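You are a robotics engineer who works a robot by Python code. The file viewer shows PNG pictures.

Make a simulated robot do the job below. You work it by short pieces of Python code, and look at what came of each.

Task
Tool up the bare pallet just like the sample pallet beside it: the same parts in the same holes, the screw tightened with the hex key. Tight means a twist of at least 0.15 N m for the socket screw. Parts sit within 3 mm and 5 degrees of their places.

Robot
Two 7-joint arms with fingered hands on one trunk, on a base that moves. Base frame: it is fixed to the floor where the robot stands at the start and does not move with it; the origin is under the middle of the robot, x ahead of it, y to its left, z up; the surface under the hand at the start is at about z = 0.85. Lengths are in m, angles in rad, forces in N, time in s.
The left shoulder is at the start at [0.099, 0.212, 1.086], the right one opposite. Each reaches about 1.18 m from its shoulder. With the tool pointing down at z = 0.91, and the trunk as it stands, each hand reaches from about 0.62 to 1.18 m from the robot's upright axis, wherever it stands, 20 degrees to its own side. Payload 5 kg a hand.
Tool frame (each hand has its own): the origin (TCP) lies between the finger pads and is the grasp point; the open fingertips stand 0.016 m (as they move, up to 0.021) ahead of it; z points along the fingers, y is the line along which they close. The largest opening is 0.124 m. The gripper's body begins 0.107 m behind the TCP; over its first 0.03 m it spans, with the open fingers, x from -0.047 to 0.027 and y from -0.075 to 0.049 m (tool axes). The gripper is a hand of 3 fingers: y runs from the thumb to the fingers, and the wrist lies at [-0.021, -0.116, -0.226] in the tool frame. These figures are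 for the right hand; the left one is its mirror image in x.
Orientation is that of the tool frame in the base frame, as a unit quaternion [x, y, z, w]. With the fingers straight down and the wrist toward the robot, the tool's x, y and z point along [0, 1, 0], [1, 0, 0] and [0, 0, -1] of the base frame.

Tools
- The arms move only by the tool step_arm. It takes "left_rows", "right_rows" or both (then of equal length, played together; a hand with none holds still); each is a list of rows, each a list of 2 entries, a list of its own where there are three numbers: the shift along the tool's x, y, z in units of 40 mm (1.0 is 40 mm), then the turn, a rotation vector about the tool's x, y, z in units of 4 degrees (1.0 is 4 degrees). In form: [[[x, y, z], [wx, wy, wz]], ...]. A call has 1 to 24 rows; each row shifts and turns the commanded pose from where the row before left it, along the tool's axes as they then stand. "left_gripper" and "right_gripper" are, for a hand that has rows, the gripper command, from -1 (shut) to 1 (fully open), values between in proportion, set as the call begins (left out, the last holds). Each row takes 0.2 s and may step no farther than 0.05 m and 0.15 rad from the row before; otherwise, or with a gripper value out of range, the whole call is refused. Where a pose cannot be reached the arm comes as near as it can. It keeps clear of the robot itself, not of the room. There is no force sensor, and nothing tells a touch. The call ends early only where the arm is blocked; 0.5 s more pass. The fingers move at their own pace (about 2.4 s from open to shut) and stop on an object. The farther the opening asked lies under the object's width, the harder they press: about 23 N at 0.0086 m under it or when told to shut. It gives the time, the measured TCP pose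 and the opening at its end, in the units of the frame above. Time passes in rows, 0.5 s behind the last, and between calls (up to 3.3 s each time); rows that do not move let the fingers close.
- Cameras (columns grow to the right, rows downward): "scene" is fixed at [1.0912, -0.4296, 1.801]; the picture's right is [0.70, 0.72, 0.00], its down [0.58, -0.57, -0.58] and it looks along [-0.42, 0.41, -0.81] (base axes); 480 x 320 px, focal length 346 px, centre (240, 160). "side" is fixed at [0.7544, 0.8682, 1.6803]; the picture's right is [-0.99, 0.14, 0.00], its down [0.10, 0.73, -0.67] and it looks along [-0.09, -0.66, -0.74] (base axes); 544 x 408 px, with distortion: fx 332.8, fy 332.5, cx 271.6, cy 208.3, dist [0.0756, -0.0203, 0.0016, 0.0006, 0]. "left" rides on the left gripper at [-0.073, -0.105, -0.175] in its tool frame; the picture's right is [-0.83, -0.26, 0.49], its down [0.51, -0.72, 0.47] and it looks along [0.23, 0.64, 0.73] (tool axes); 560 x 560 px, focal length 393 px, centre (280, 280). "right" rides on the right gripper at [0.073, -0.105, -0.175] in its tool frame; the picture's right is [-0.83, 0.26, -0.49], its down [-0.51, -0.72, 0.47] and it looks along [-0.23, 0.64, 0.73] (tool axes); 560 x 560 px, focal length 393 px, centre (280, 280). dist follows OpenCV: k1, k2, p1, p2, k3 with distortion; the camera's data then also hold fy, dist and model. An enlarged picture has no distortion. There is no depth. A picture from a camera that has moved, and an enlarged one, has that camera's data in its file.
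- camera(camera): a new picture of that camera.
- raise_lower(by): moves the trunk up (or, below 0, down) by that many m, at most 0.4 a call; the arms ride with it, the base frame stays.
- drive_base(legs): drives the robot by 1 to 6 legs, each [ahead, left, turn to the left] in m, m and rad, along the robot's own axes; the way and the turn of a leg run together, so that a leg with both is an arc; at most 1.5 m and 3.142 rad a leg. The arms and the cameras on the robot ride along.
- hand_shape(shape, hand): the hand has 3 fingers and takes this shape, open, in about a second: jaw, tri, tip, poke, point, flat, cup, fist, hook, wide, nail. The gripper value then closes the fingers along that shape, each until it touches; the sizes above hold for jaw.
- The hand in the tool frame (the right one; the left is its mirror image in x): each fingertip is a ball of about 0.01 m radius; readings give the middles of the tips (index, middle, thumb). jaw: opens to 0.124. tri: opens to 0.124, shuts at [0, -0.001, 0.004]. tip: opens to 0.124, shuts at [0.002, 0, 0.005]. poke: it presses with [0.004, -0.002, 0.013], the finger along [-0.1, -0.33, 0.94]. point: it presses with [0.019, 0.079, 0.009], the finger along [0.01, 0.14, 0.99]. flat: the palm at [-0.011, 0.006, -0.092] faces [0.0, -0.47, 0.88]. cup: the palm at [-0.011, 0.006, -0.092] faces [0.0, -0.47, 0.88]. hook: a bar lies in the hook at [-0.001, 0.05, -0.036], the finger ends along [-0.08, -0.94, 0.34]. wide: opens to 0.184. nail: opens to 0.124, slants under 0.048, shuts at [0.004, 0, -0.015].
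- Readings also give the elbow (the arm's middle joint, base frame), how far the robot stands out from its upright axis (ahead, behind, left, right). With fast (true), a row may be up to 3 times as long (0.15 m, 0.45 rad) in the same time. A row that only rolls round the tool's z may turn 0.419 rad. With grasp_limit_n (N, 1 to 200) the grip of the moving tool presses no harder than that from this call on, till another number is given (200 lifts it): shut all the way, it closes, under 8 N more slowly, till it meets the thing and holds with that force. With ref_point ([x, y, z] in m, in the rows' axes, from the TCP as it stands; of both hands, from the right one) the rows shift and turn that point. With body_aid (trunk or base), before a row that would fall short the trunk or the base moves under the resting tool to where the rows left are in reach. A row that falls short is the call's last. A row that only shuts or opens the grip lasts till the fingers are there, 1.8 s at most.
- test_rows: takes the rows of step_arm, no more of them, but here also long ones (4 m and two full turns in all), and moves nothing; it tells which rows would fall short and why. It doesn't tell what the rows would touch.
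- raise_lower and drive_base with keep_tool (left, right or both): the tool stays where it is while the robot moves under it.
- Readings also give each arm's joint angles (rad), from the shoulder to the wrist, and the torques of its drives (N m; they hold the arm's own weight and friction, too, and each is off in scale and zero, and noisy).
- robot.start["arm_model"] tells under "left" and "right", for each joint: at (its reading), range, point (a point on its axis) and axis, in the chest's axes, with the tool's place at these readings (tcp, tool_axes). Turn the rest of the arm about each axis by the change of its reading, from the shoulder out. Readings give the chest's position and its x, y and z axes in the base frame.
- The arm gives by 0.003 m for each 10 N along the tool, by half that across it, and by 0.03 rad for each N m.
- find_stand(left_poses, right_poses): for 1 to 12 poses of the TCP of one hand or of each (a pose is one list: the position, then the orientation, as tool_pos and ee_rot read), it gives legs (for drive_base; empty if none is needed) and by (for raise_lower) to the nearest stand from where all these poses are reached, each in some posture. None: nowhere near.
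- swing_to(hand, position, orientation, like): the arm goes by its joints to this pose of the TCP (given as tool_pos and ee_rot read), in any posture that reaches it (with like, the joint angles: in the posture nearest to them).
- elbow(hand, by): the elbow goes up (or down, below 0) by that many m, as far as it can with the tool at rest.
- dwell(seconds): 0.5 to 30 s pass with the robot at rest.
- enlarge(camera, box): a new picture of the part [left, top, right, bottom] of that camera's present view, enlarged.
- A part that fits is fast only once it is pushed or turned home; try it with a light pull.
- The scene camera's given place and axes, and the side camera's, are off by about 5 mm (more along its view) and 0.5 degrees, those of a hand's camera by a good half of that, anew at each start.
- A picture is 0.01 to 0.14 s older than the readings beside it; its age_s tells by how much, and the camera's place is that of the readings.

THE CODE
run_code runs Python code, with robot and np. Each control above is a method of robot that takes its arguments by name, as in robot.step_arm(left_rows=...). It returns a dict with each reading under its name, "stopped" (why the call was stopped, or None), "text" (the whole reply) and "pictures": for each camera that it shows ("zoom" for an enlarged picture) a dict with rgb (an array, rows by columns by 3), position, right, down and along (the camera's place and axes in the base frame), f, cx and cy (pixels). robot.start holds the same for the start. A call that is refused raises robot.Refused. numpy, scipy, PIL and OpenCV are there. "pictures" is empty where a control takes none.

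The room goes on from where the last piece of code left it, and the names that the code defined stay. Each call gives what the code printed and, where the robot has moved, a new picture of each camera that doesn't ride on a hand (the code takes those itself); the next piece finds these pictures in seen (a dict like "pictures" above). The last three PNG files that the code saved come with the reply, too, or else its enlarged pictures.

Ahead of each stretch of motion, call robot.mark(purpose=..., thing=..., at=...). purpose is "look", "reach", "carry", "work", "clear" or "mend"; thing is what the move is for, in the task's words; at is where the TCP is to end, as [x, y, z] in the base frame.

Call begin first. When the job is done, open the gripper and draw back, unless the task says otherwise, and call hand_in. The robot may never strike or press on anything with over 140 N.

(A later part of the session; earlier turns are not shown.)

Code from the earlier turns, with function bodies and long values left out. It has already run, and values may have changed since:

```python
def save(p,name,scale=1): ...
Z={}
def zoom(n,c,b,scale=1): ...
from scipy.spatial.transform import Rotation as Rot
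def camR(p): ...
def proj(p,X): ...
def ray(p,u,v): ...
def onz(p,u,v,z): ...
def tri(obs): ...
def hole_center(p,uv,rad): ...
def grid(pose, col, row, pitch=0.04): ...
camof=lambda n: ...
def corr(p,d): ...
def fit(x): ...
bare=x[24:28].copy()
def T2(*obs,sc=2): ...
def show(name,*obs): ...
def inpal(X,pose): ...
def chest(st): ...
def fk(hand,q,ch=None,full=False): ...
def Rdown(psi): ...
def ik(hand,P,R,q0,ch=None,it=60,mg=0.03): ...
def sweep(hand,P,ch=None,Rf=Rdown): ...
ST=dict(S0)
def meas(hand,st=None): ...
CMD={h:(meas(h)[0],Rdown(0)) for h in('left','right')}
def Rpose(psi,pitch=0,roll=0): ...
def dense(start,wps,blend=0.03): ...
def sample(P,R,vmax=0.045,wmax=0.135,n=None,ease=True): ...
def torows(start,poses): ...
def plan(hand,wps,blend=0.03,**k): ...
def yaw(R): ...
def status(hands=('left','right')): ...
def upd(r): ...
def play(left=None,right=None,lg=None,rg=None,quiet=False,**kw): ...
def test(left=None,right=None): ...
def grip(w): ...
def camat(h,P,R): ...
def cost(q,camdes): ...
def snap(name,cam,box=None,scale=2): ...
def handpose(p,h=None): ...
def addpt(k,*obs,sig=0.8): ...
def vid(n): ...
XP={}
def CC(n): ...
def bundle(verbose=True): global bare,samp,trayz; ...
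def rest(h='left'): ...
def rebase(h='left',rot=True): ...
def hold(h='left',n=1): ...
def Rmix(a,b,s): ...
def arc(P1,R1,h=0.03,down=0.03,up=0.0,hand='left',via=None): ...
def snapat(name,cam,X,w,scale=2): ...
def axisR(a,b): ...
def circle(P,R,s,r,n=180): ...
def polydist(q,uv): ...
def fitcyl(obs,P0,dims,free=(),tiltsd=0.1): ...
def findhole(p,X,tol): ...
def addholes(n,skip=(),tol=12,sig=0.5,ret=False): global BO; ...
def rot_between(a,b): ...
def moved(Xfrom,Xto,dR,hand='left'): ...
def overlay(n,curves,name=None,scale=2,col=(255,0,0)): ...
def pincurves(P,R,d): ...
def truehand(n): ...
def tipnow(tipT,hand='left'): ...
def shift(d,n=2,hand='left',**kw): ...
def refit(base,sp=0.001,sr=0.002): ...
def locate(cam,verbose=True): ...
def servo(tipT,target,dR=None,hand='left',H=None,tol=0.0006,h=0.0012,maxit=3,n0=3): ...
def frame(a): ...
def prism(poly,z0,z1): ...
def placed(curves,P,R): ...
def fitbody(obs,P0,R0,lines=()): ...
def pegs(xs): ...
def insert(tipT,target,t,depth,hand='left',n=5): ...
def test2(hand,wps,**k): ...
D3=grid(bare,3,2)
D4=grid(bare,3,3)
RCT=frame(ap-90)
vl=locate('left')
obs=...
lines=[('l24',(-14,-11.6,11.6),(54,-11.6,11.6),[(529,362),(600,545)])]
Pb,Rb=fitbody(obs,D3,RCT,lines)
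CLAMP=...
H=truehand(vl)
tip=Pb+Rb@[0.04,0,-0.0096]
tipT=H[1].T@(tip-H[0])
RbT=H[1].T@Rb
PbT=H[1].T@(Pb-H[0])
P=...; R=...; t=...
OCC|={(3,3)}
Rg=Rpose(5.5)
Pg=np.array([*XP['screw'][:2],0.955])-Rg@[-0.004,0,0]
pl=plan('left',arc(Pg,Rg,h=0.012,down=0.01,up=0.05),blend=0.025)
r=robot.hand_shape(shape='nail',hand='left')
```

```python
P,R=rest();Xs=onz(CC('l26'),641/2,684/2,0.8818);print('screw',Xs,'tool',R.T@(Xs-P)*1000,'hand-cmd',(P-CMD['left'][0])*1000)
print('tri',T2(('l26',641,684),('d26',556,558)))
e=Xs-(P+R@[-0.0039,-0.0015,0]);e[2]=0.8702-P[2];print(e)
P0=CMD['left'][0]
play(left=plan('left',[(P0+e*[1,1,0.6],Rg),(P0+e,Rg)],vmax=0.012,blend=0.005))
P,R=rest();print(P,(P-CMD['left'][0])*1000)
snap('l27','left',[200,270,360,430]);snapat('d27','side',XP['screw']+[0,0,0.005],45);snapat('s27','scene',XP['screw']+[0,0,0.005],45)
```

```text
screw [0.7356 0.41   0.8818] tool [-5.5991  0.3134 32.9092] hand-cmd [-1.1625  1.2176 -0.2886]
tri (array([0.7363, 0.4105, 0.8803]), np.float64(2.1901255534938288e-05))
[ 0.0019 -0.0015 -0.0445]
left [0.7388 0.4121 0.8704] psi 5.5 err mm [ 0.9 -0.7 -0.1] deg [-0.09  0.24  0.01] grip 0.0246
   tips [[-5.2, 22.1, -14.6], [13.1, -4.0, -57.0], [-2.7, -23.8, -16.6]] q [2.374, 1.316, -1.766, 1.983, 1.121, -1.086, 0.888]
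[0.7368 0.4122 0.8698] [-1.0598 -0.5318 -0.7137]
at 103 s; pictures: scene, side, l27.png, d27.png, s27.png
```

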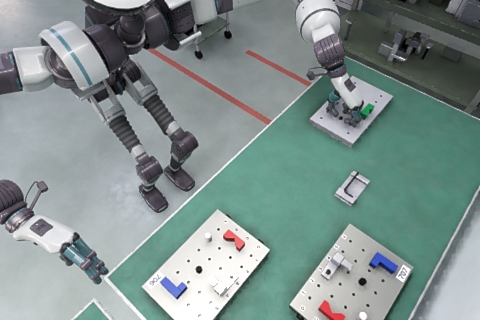

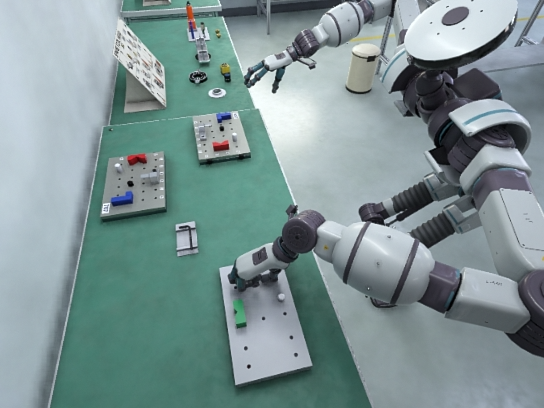

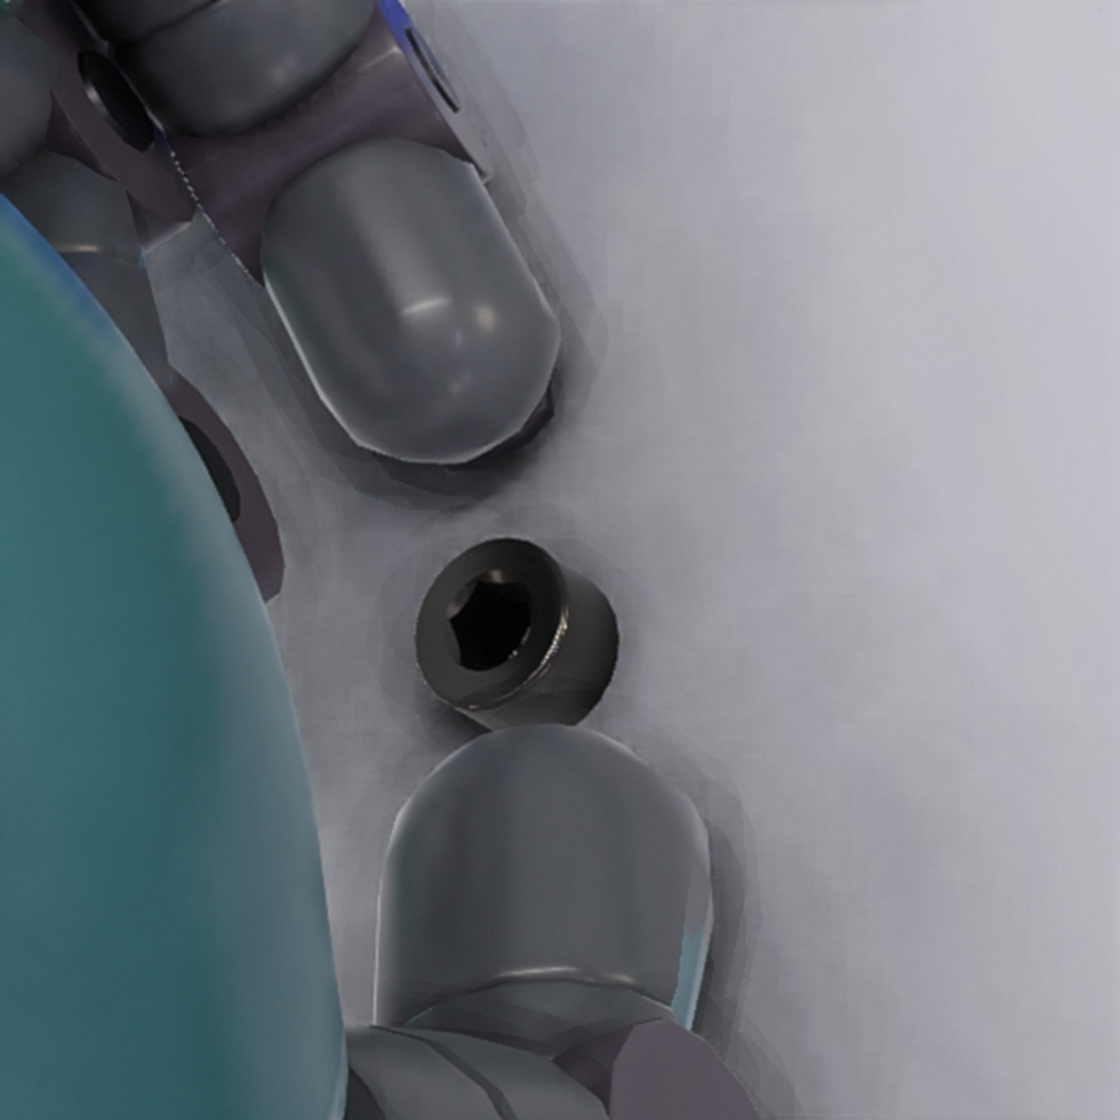

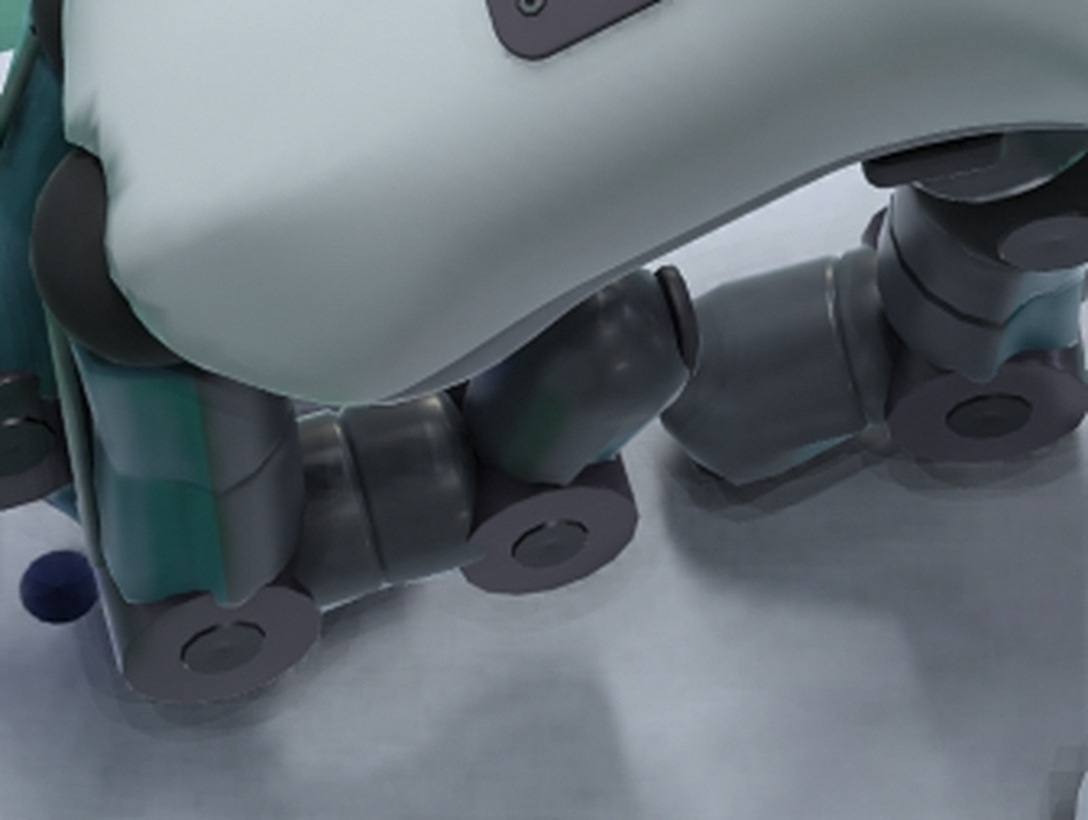

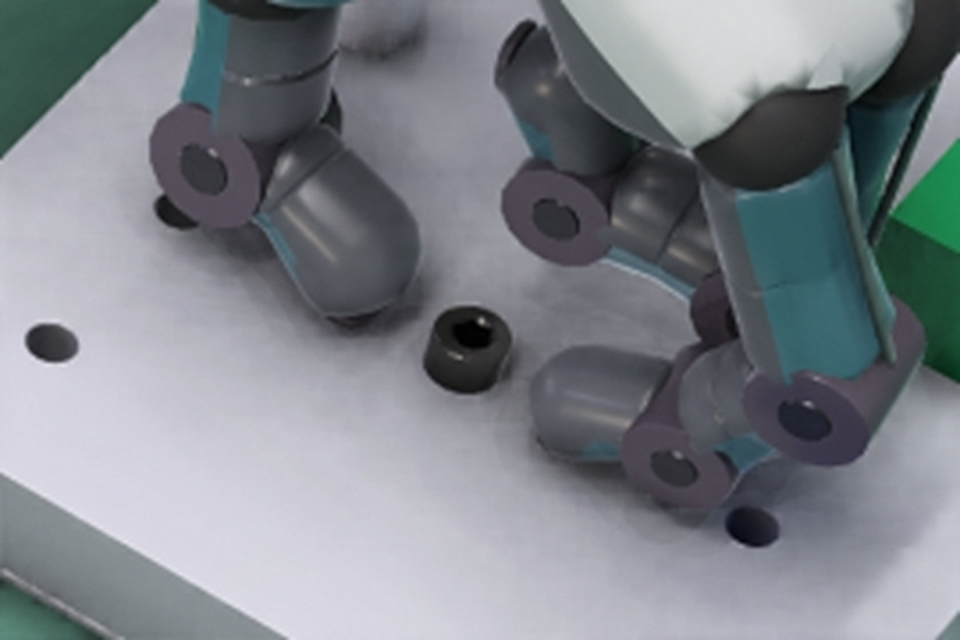

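```python
P,R=handpose(Z['l27'])
for z in(0.880,0.8812,0.882):
    Xs=onz(CC('l27'),491/2,624/2,z);print(z,R.T@(Xs-P)*1000)
print(T2(('l27',491,624),('s27',469,329)),XP['screw'])
# fingertip balls seen by the hand camera
def ball(n,X,r=0.01):
    p=CC(n);d=X-p['position'];d/=np.linalg.norm(d);return circle(X,rot_between(np.array([0,0,1.]),d),0,r,60)
tips=[P+R@np.array(t) for t in ST['left_fingertips']]
for n in('l27','s27'):overlay(n,[ball(n,t) for t in tips]+[circle(XP['screw'],np.eye(3),0,0.0065),circle(XP['screw'],np.eye(3),-0.008,0.0065)])
```

```text
0.88 [ -2.9959  -1.6169 -10.216 ]
0.8812 [ -3.5149  -2.3564 -11.4127]
0.882 [ -3.8608  -2.8495 -12.2104]
(array([0.7355, 0.4096, 0.8812]), np.float64(0.0009960303501881575)) [0.7364 0.4103 0.8812]
at 103 s; pictures: l27.png, s27.png
```

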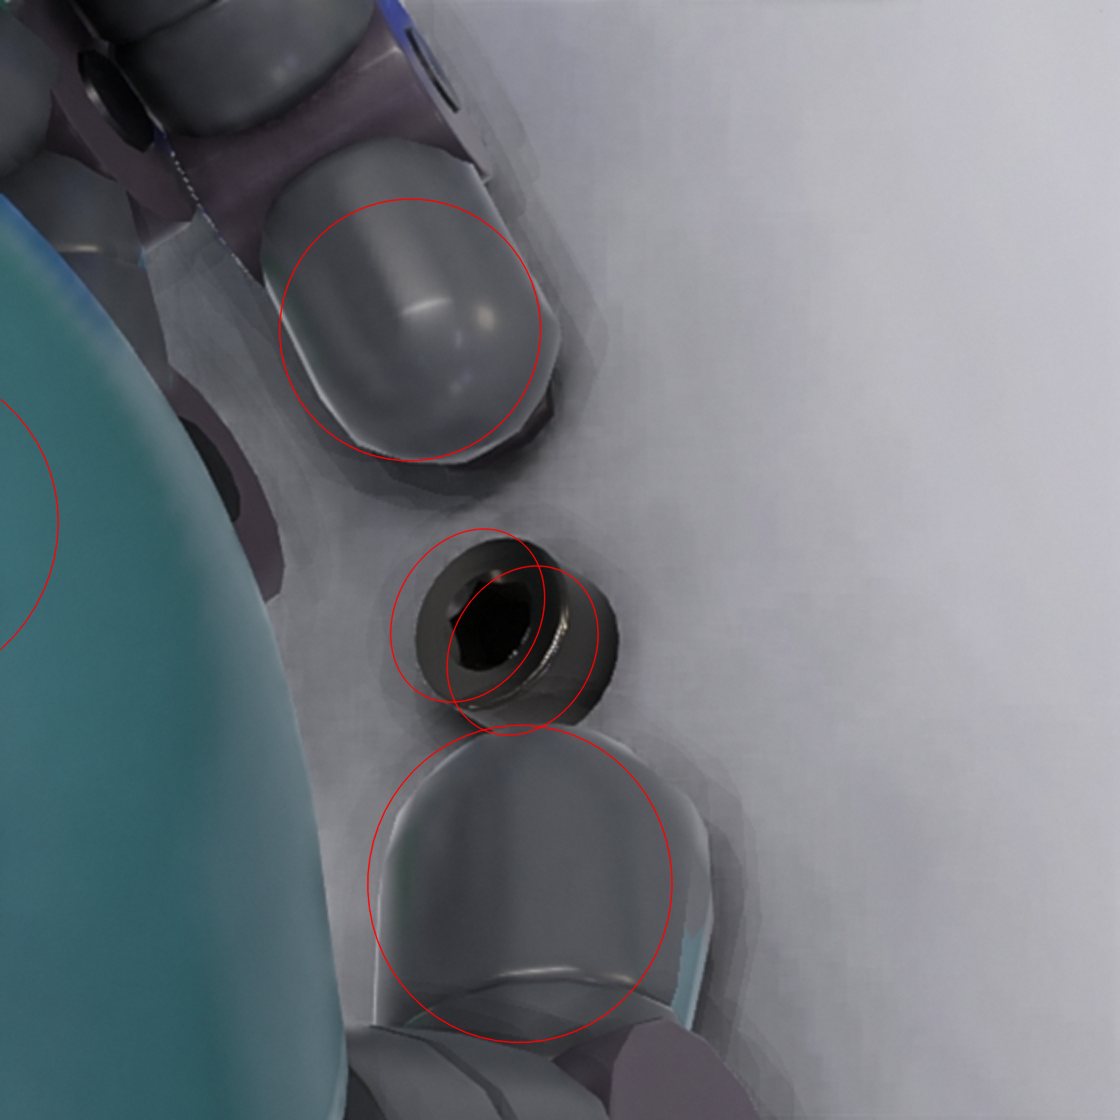

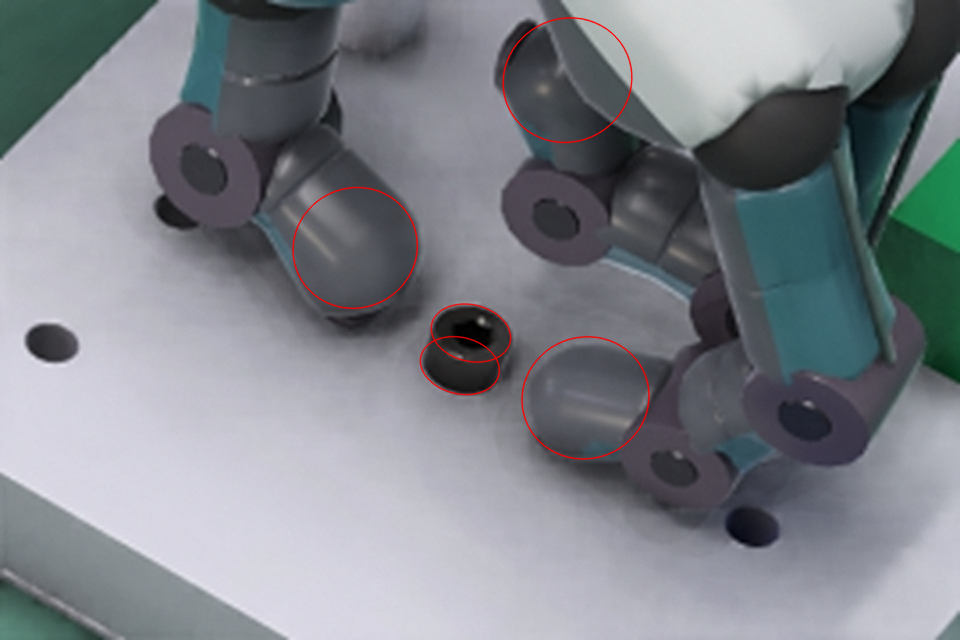

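```python
shift([-0.0004,0,-0.001],n=1)
play(left=hold(),lg=-1,grasp_limit_n=5)
P,R=rest();print(P,(P-CMD['left'][0])*1000)
snap('l28','left',[200,270,360,430]);snapat('s28','scene',XP['screw']+[0,0,0.005],45)
```

```text
left [0.737  0.4135 0.8691] psi 5.5 err mm [-0.5  0.7 -0.4] deg [-0.08  0.08  0.01] grip 0.0071
   tips [[-5.6, 12.2, -13.9], [13.1, -5.0, -64.4], [-3.5, -16.3, -17.5]] q [2.372, 1.318, -1.766, 1.984, 1.117, -1.084, 0.892]
[0.7365 0.4136 0.8694] [-0.9939  0.8652 -0.1141]
at 105 s; pictures: scene, side, l28.png, s28.png
```

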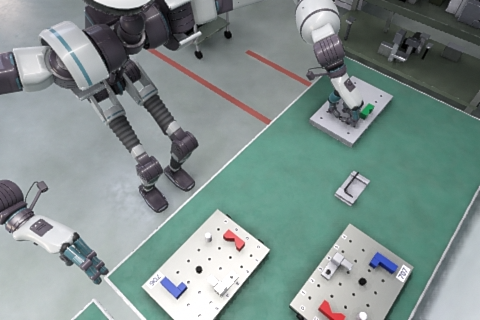

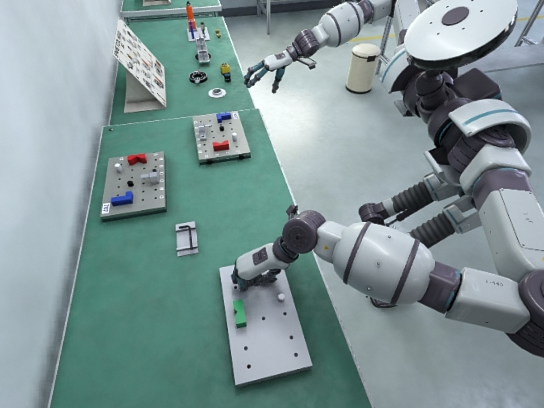

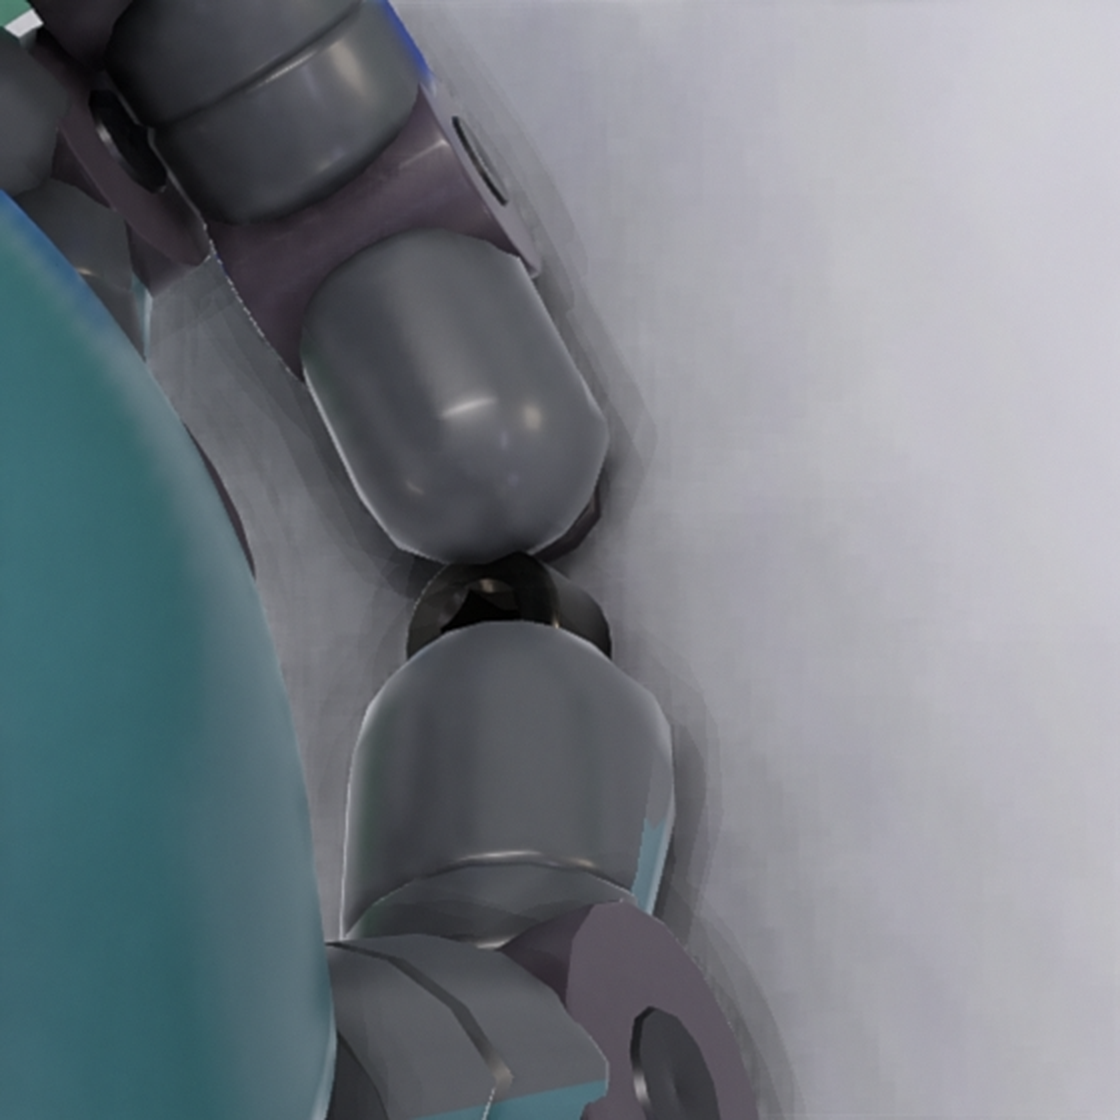

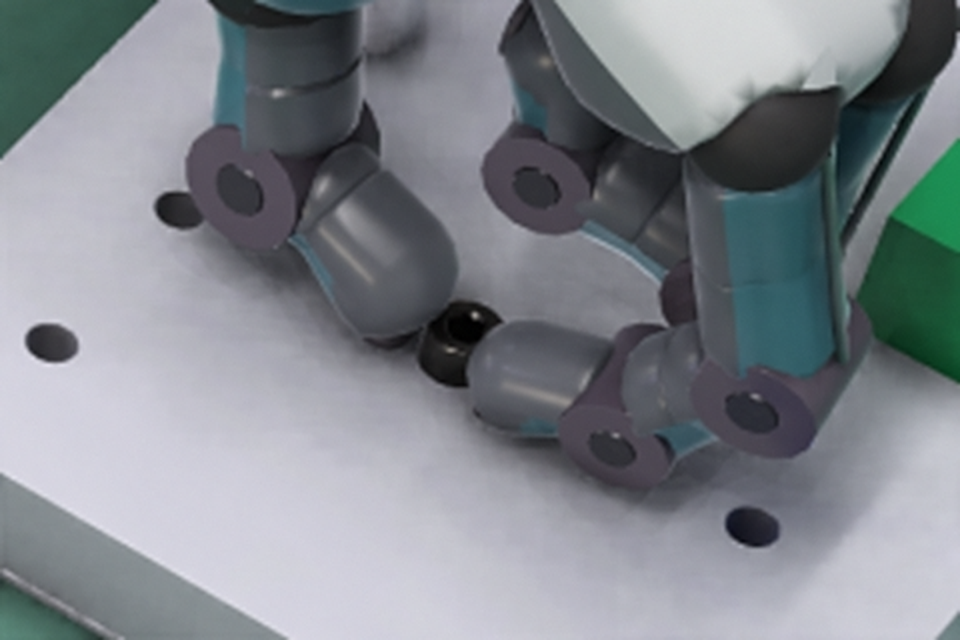

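```python
robot.mark(purpose='carry',thing='socket screw',at=(D3+[0,0,0.015]).tolist())
play(left=plan('left',[(CMD['left'][0]+[0,0,0.012],Rg)],n=3))
snap('l29','left',[200,270,360,430]);snapat('s29','scene',XP['screw']+[0,0,0.005],45)
```

```text
left [0.7367 0.4128 0.881 ] psi 5.5 err mm [-0.8  0.  -0.5] deg [-0.08  0.08  0.01] grip 0.0055
   tips [[-5.7, 10.6, -14.1], [13.1, -4.2, -67.0], [-3.2, -15.7, -15.9]] q [2.381, 1.319, -1.751, 1.986, 1.133, -1.103, 0.88]
at 106 s; pictures: scene, side, l29.png, s29.png
```

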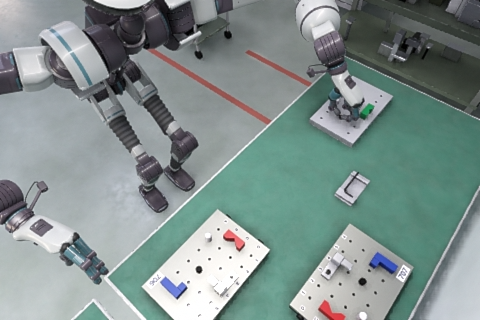

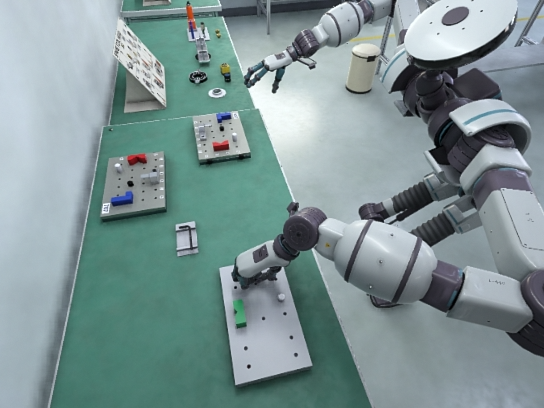

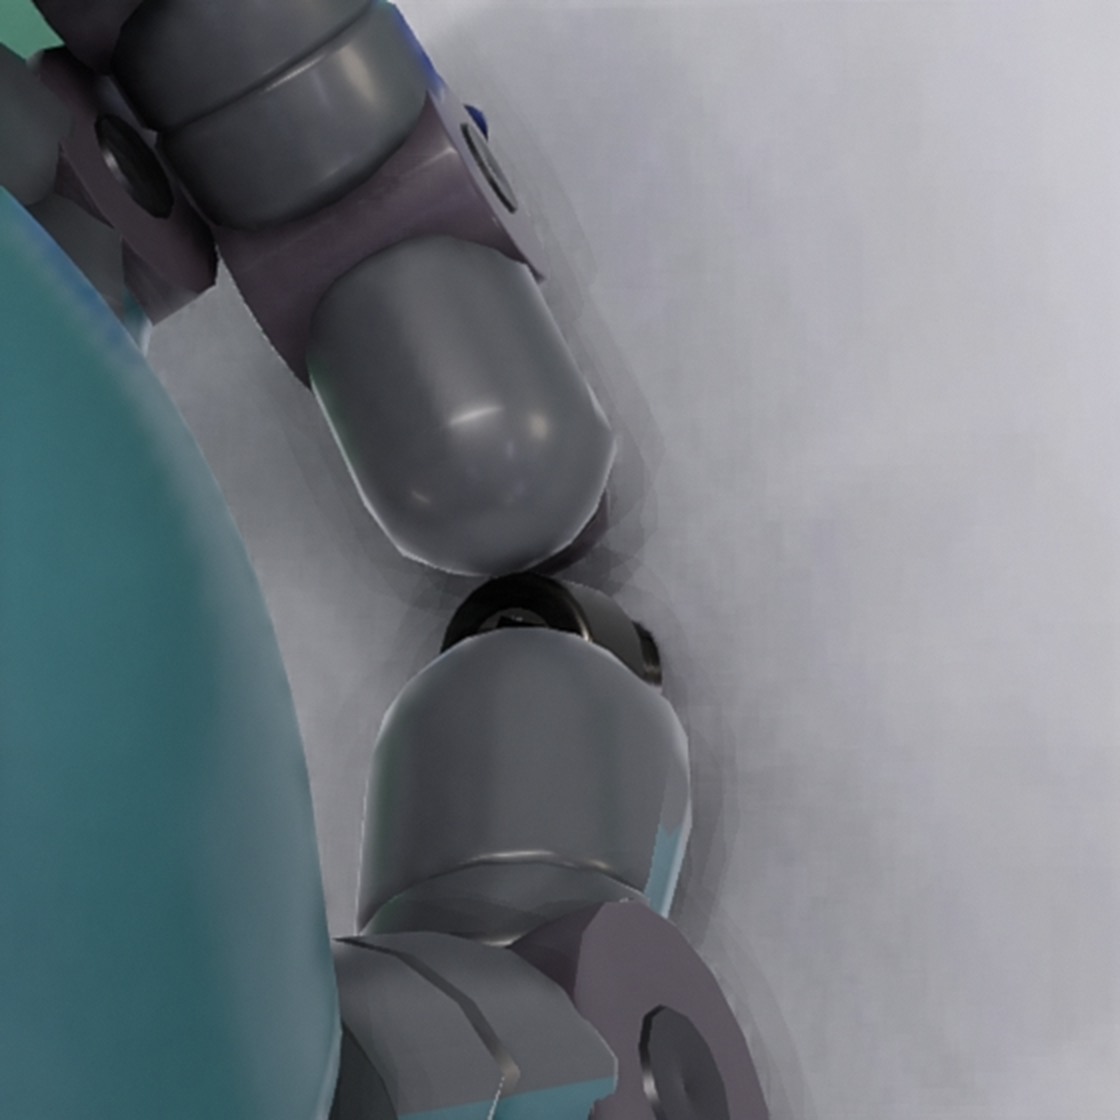

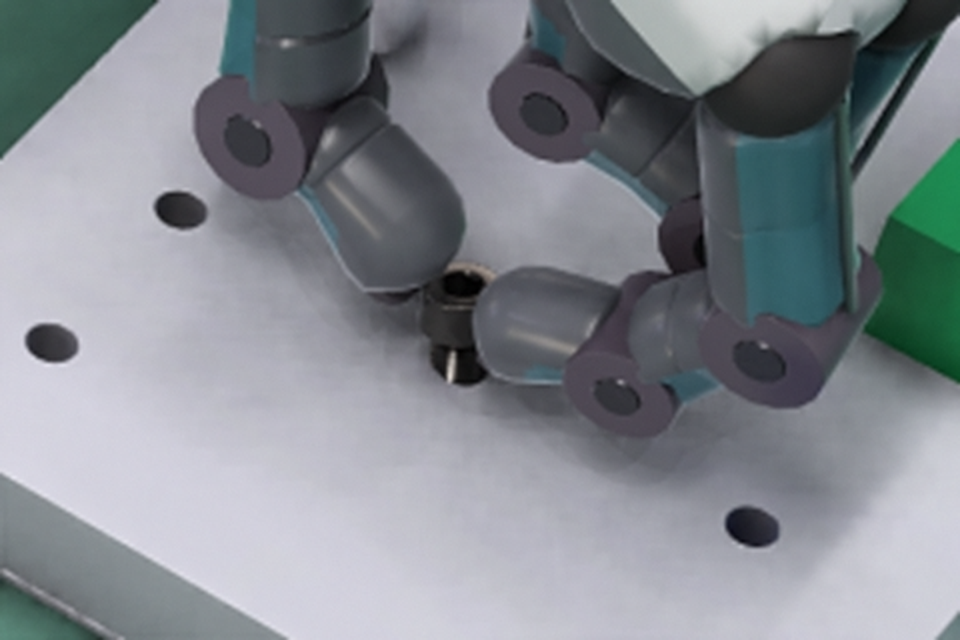

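```python
SCR=dict(z0=0,r=0.0065,h=0.008,rt=0.0062,rs=0.0039,L=-0.016)
obs=[('l29','circ',('h','rt'),[(443,650),(460,609),(490,582),(525,574),(560,584),(582,612),(590,640)]),('l29','circ',('z0','r'),[(625,612),(640,640),(645,668)]),('l29','sil','r',[(570,583),(600,594)]),
('s29','circ',('h','rt'),[(437,275),(460,263),(486,269),(440,297)]),('s29','circ',('z0','r'),[(423,326),(435,341),(455,346)]),('s29','sil','r',[(427,295),(422,318)]),('s29','sil','rs',[(431,350),(430,364)])]
Ps,Rs,d=fitcyl(obs,XP['screw']+[0,0,0.002],SCR,tiltsd=0.3)
P,R=handpose(Z['l29']);print('head underside in tool',R.T@(Ps-P)*1000,'axis',R.T@Rs[:,2],'above tray',Ps[2]-trayz)
def scrcurves(P,R,d): return [circle(P,R,0,d['r']),circle(P,R,d['h'],d['rt']),circle(P,R,d['L'],d['rs'])]
for n in('l29','s29'):overlay(n,scrcurves(Ps,Rs,d))
```

```text
rms(0.1mm) 4.50 P [0.7337 0.4109 0.8806] axis [-0.1703  0.015   0.9853] sd [0.0001 0.0001 0.0002 0.0111 0.0146] {}
head underside in tool [-3.5299 -2.7025 -0.7562] axis [ 0.0323 -0.1724 -0.9845] above tray 0.008073967049347042
at 106 s; pictures: l29.png, s29.png
```

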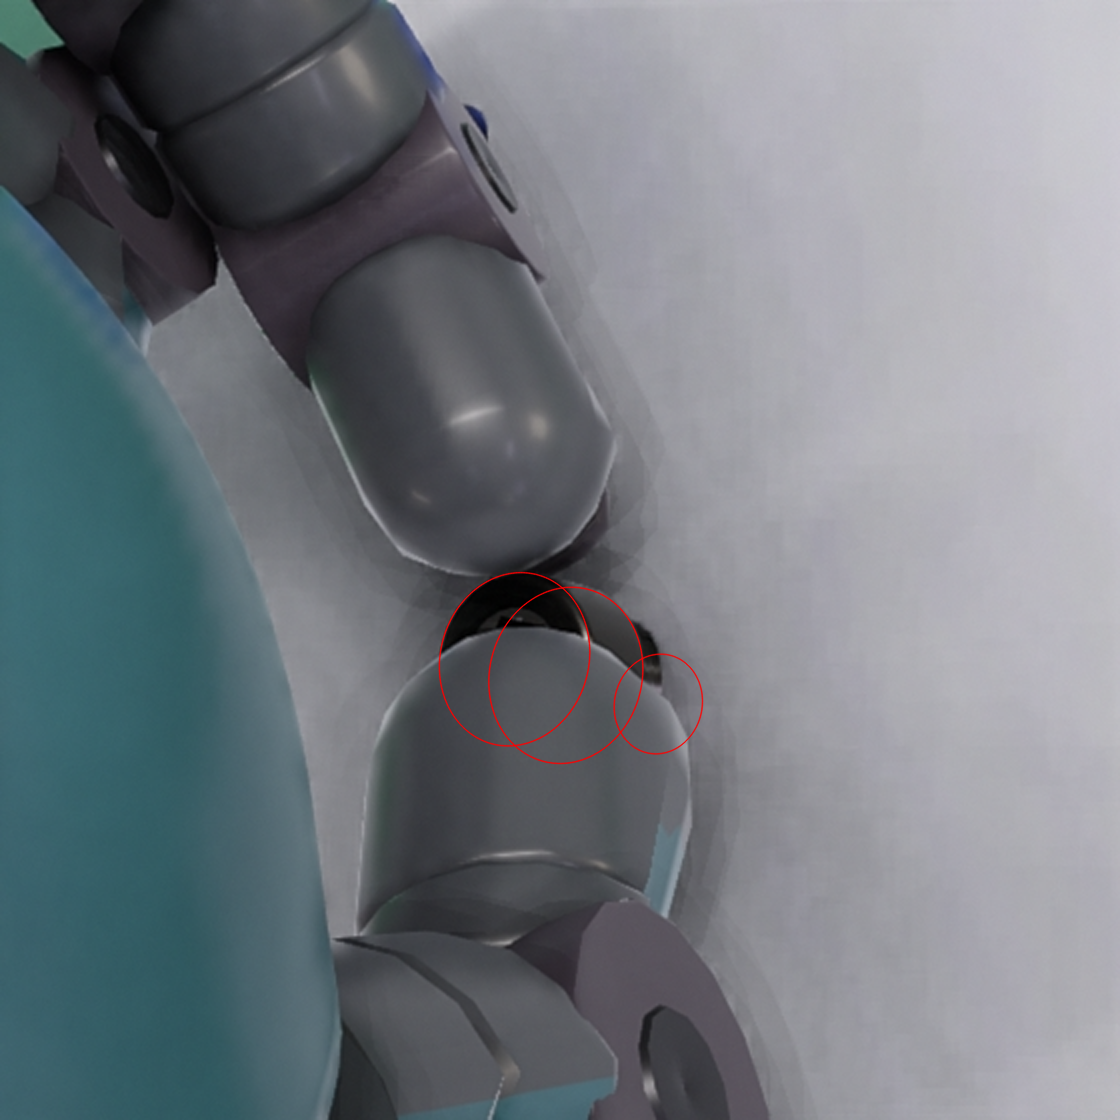

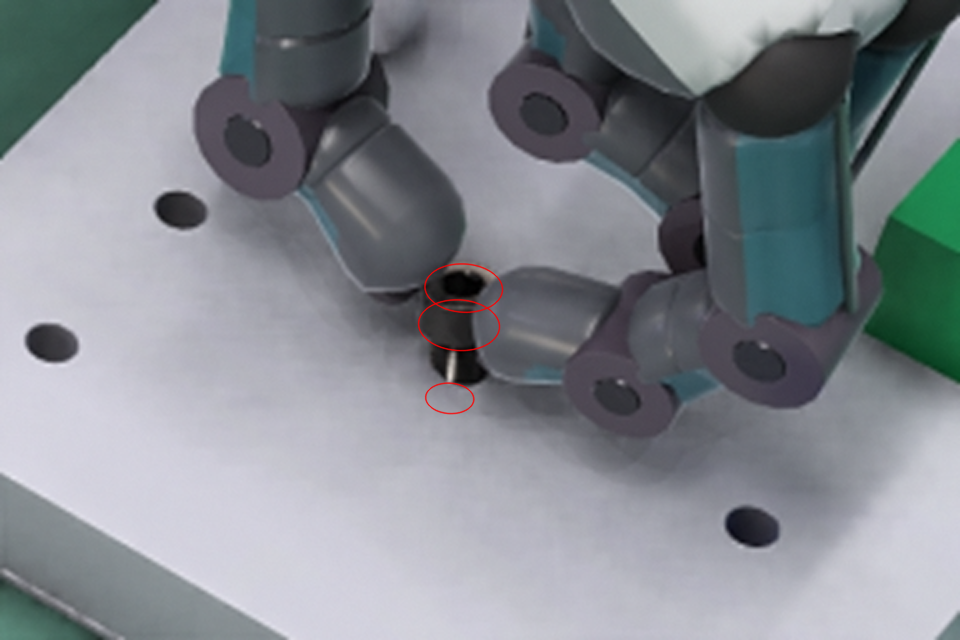

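```python
robot.mark(purpose='mend',thing='socket screw',at=(CMD['left'][0]-[0,0,0.013]).tolist())
P0=CMD['left'][0].copy()
play(left=plan('left',[(P0+[0.0005,0,-0.0075],Rg)],n=2),quiet=True)
play(left=hold(),lg=grip(0.023),quiet=True)
Rg2=Rpose(5.5,4.5);mid=np.array([-0.004,-0.0015,-0.015])
Pm=P0+[0,0,-0.012]+Rg@mid+[0.0003,-0.0006,-0.0016]
play(left=plan('left',[(Pm-Rg2@mid,Rg2)],n=3))
P,R=rest();print(P,(P-CMD['left'][0])*1000)
snap('l30','left',[200,270,360,430]);snapat('s30','scene',XP['screw']+[0,0,0.005],45)
```

```text
left [0.7372 0.4128 0.8695] psi 5.4 err mm [-1.8  0.5  1.4] deg [-0.3   0.19 -0.16] grip 0.0227
   tips [[-5.7, 21.4, -15.2], [12.7, -3.7, -57.4], [-2.4, -22.3, -15.9]] q [2.344, 1.347, -1.754, 2.028, 1.021, -1.033, 0.944]
[0.7364 0.4133 0.8684] [-2.5773  0.9932  0.3126]
at 109 s; pictures: scene, side, l30.png, s30.png
```

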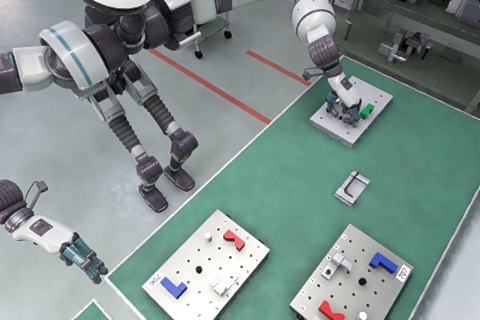

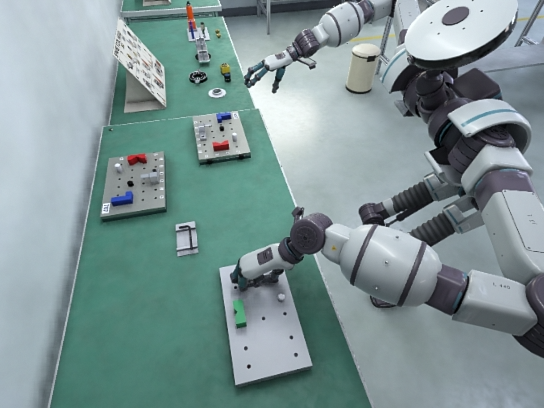

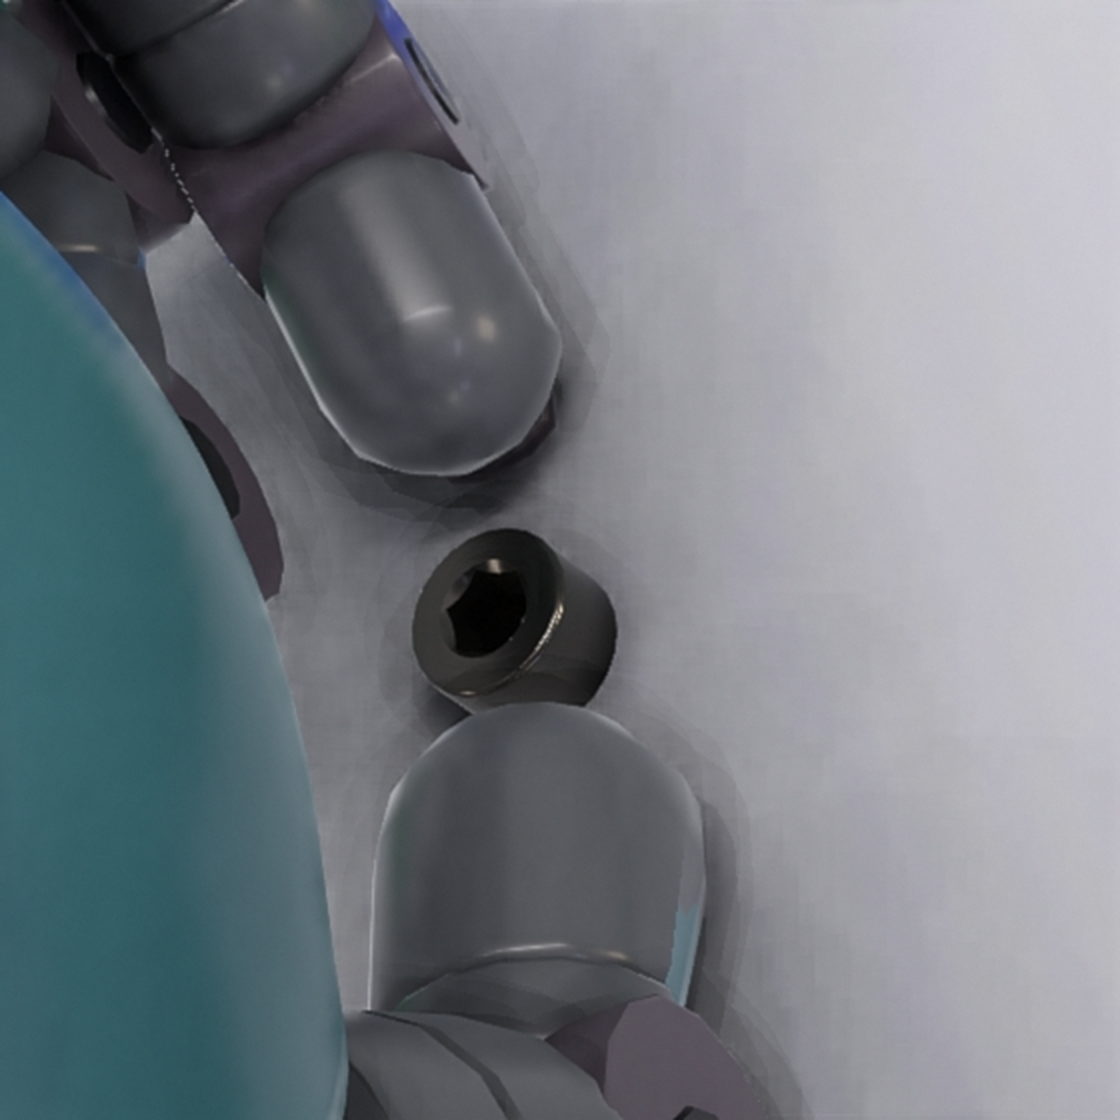

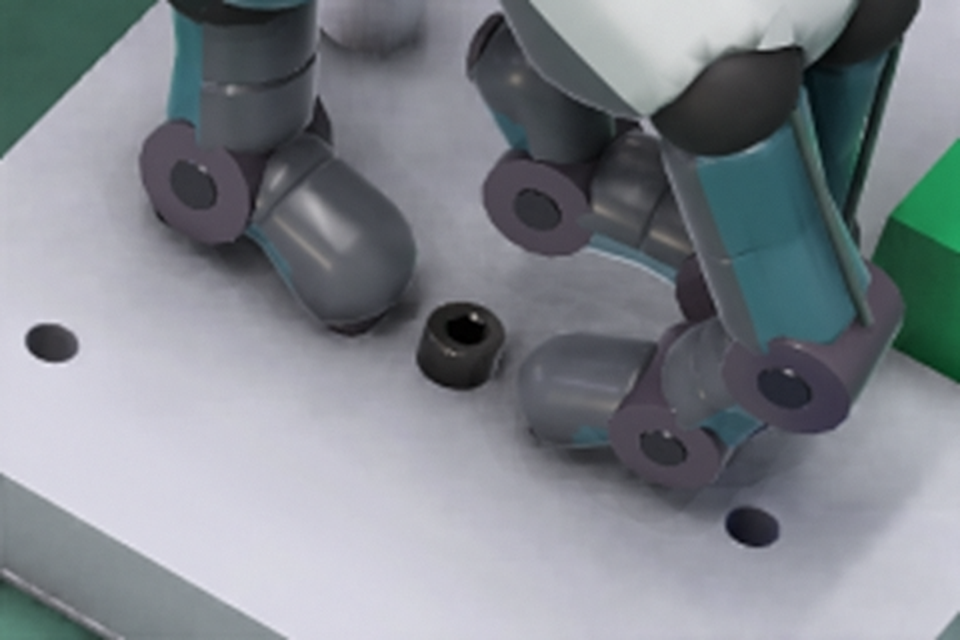

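```python
robot.mark(purpose='reach',thing='socket screw',at=CMD['left'][0].tolist())
play(left=hold(),lg=-1,grasp_limit_n=5)
snapat('s31','scene',XP['screw']+[0,0,0.005],45)
robot.mark(purpose='carry',thing='socket screw',at=(D3+[0,0,0.015]).tolist())
play(left=plan('left',[(CMD['left'][0]+[-0.001,0,0.012],Rg2)],n=4))
snap('l32','left',[200,270,360,430]);snapat('s32','scene',XP['screw']+[0,0,0.005],45)
```

```text
left [0.7382 0.4128 0.8678] psi 5.5 err mm [-0.8  0.5 -0.3] deg [-0.22  0.11  0.01] grip 0.0079
   tips [[-5.2, 12.0, -14.5], [13.2, -4.5, -62.8], [-3.5, -15.6, -16.8]] q [2.344, 1.347, -1.754, 2.028, 1.019, -1.031, 0.946]
left [0.737  0.4126 0.8809] psi 5.5 err mm [-1.   0.3  0.8] deg [-0.31  0.35  0.  ] grip 0.006
   tips [[-5.6, 11.4, -14.2], [12.9, -4.1, -68.9], [-2.9, -17.0, -16.6]] q [2.353, 1.349, -1.738, 2.032, 1.037, -1.052, 0.935]
at 112 s; pictures: scene, side, s31.png, l32.png, s32.png
```

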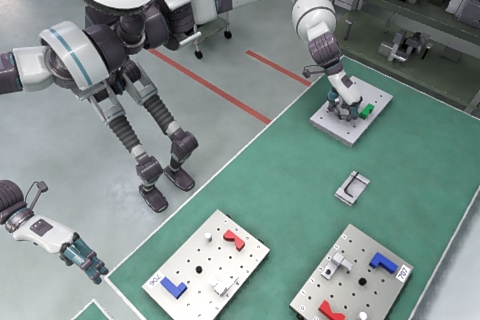

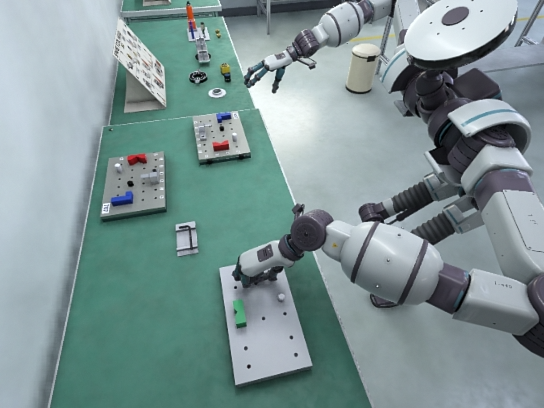

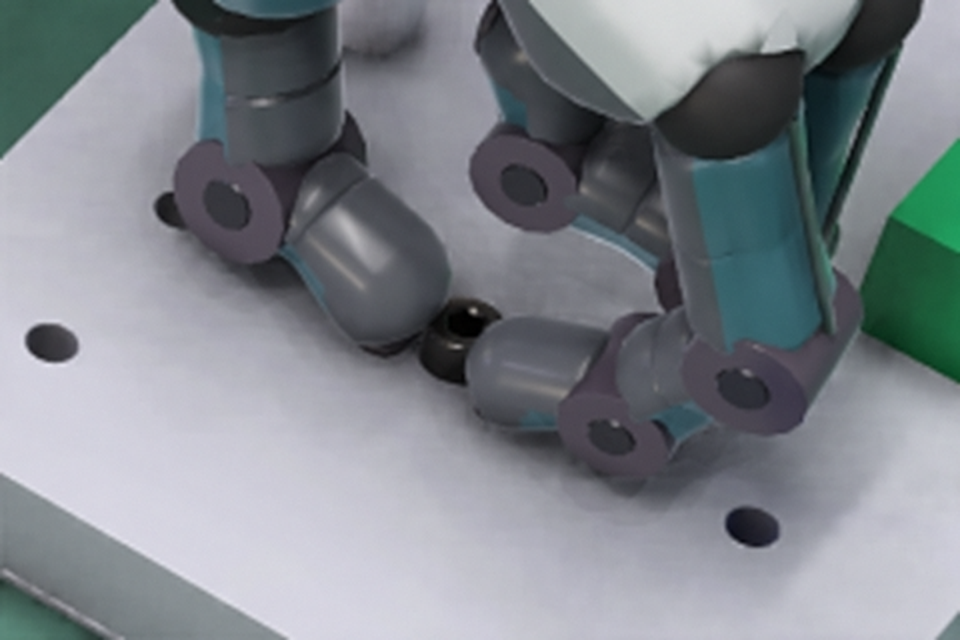

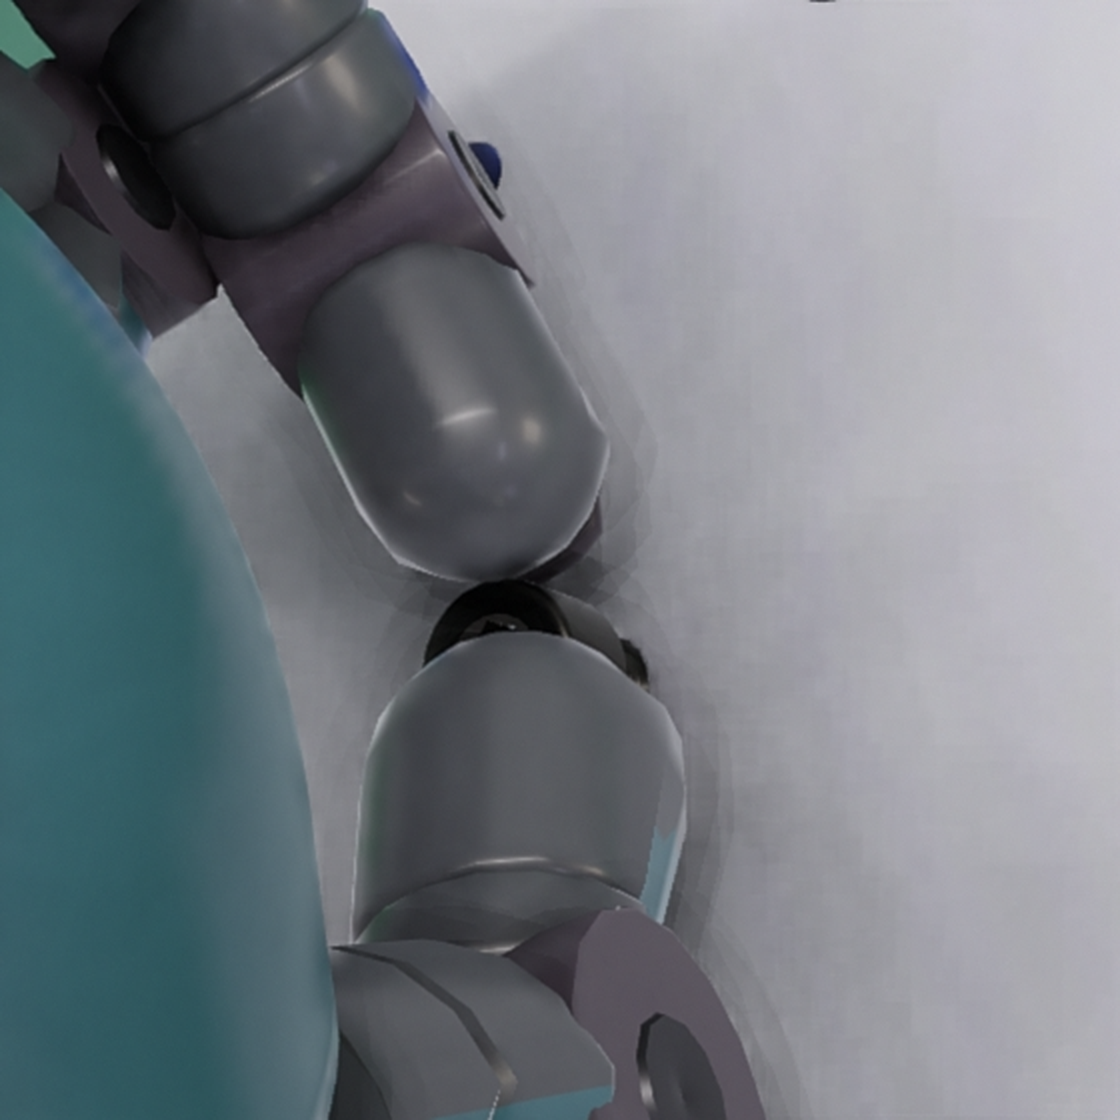

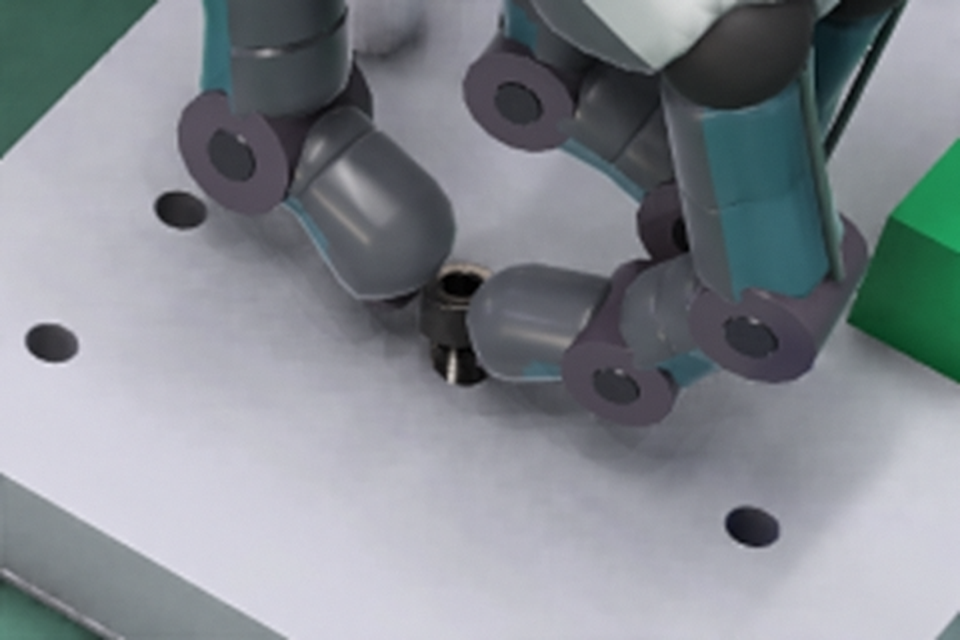

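```python
shift([0.0028,0,0],n=2);status(['left'])
snap('l33','left',[230,310,325,405]);snapat('s33','scene',XP['screw']+[0,0,0.008],30)
```

```text
left [0.7402 0.4133 0.8798] psi 5.5 err mm [-0.6  1.  -0.3] deg [-0.31  0.35  0.  ] grip 0.0061
   tips [[-5.6, 11.4, -14.2], [13.4, -5.2, -65.1], [-2.9, -17.0, -16.6]] q [2.351, 1.344, -1.737, 2.023, 1.04, -1.051, 0.932]
at 113 s; pictures: scene, side, l33.png, s33.png
```

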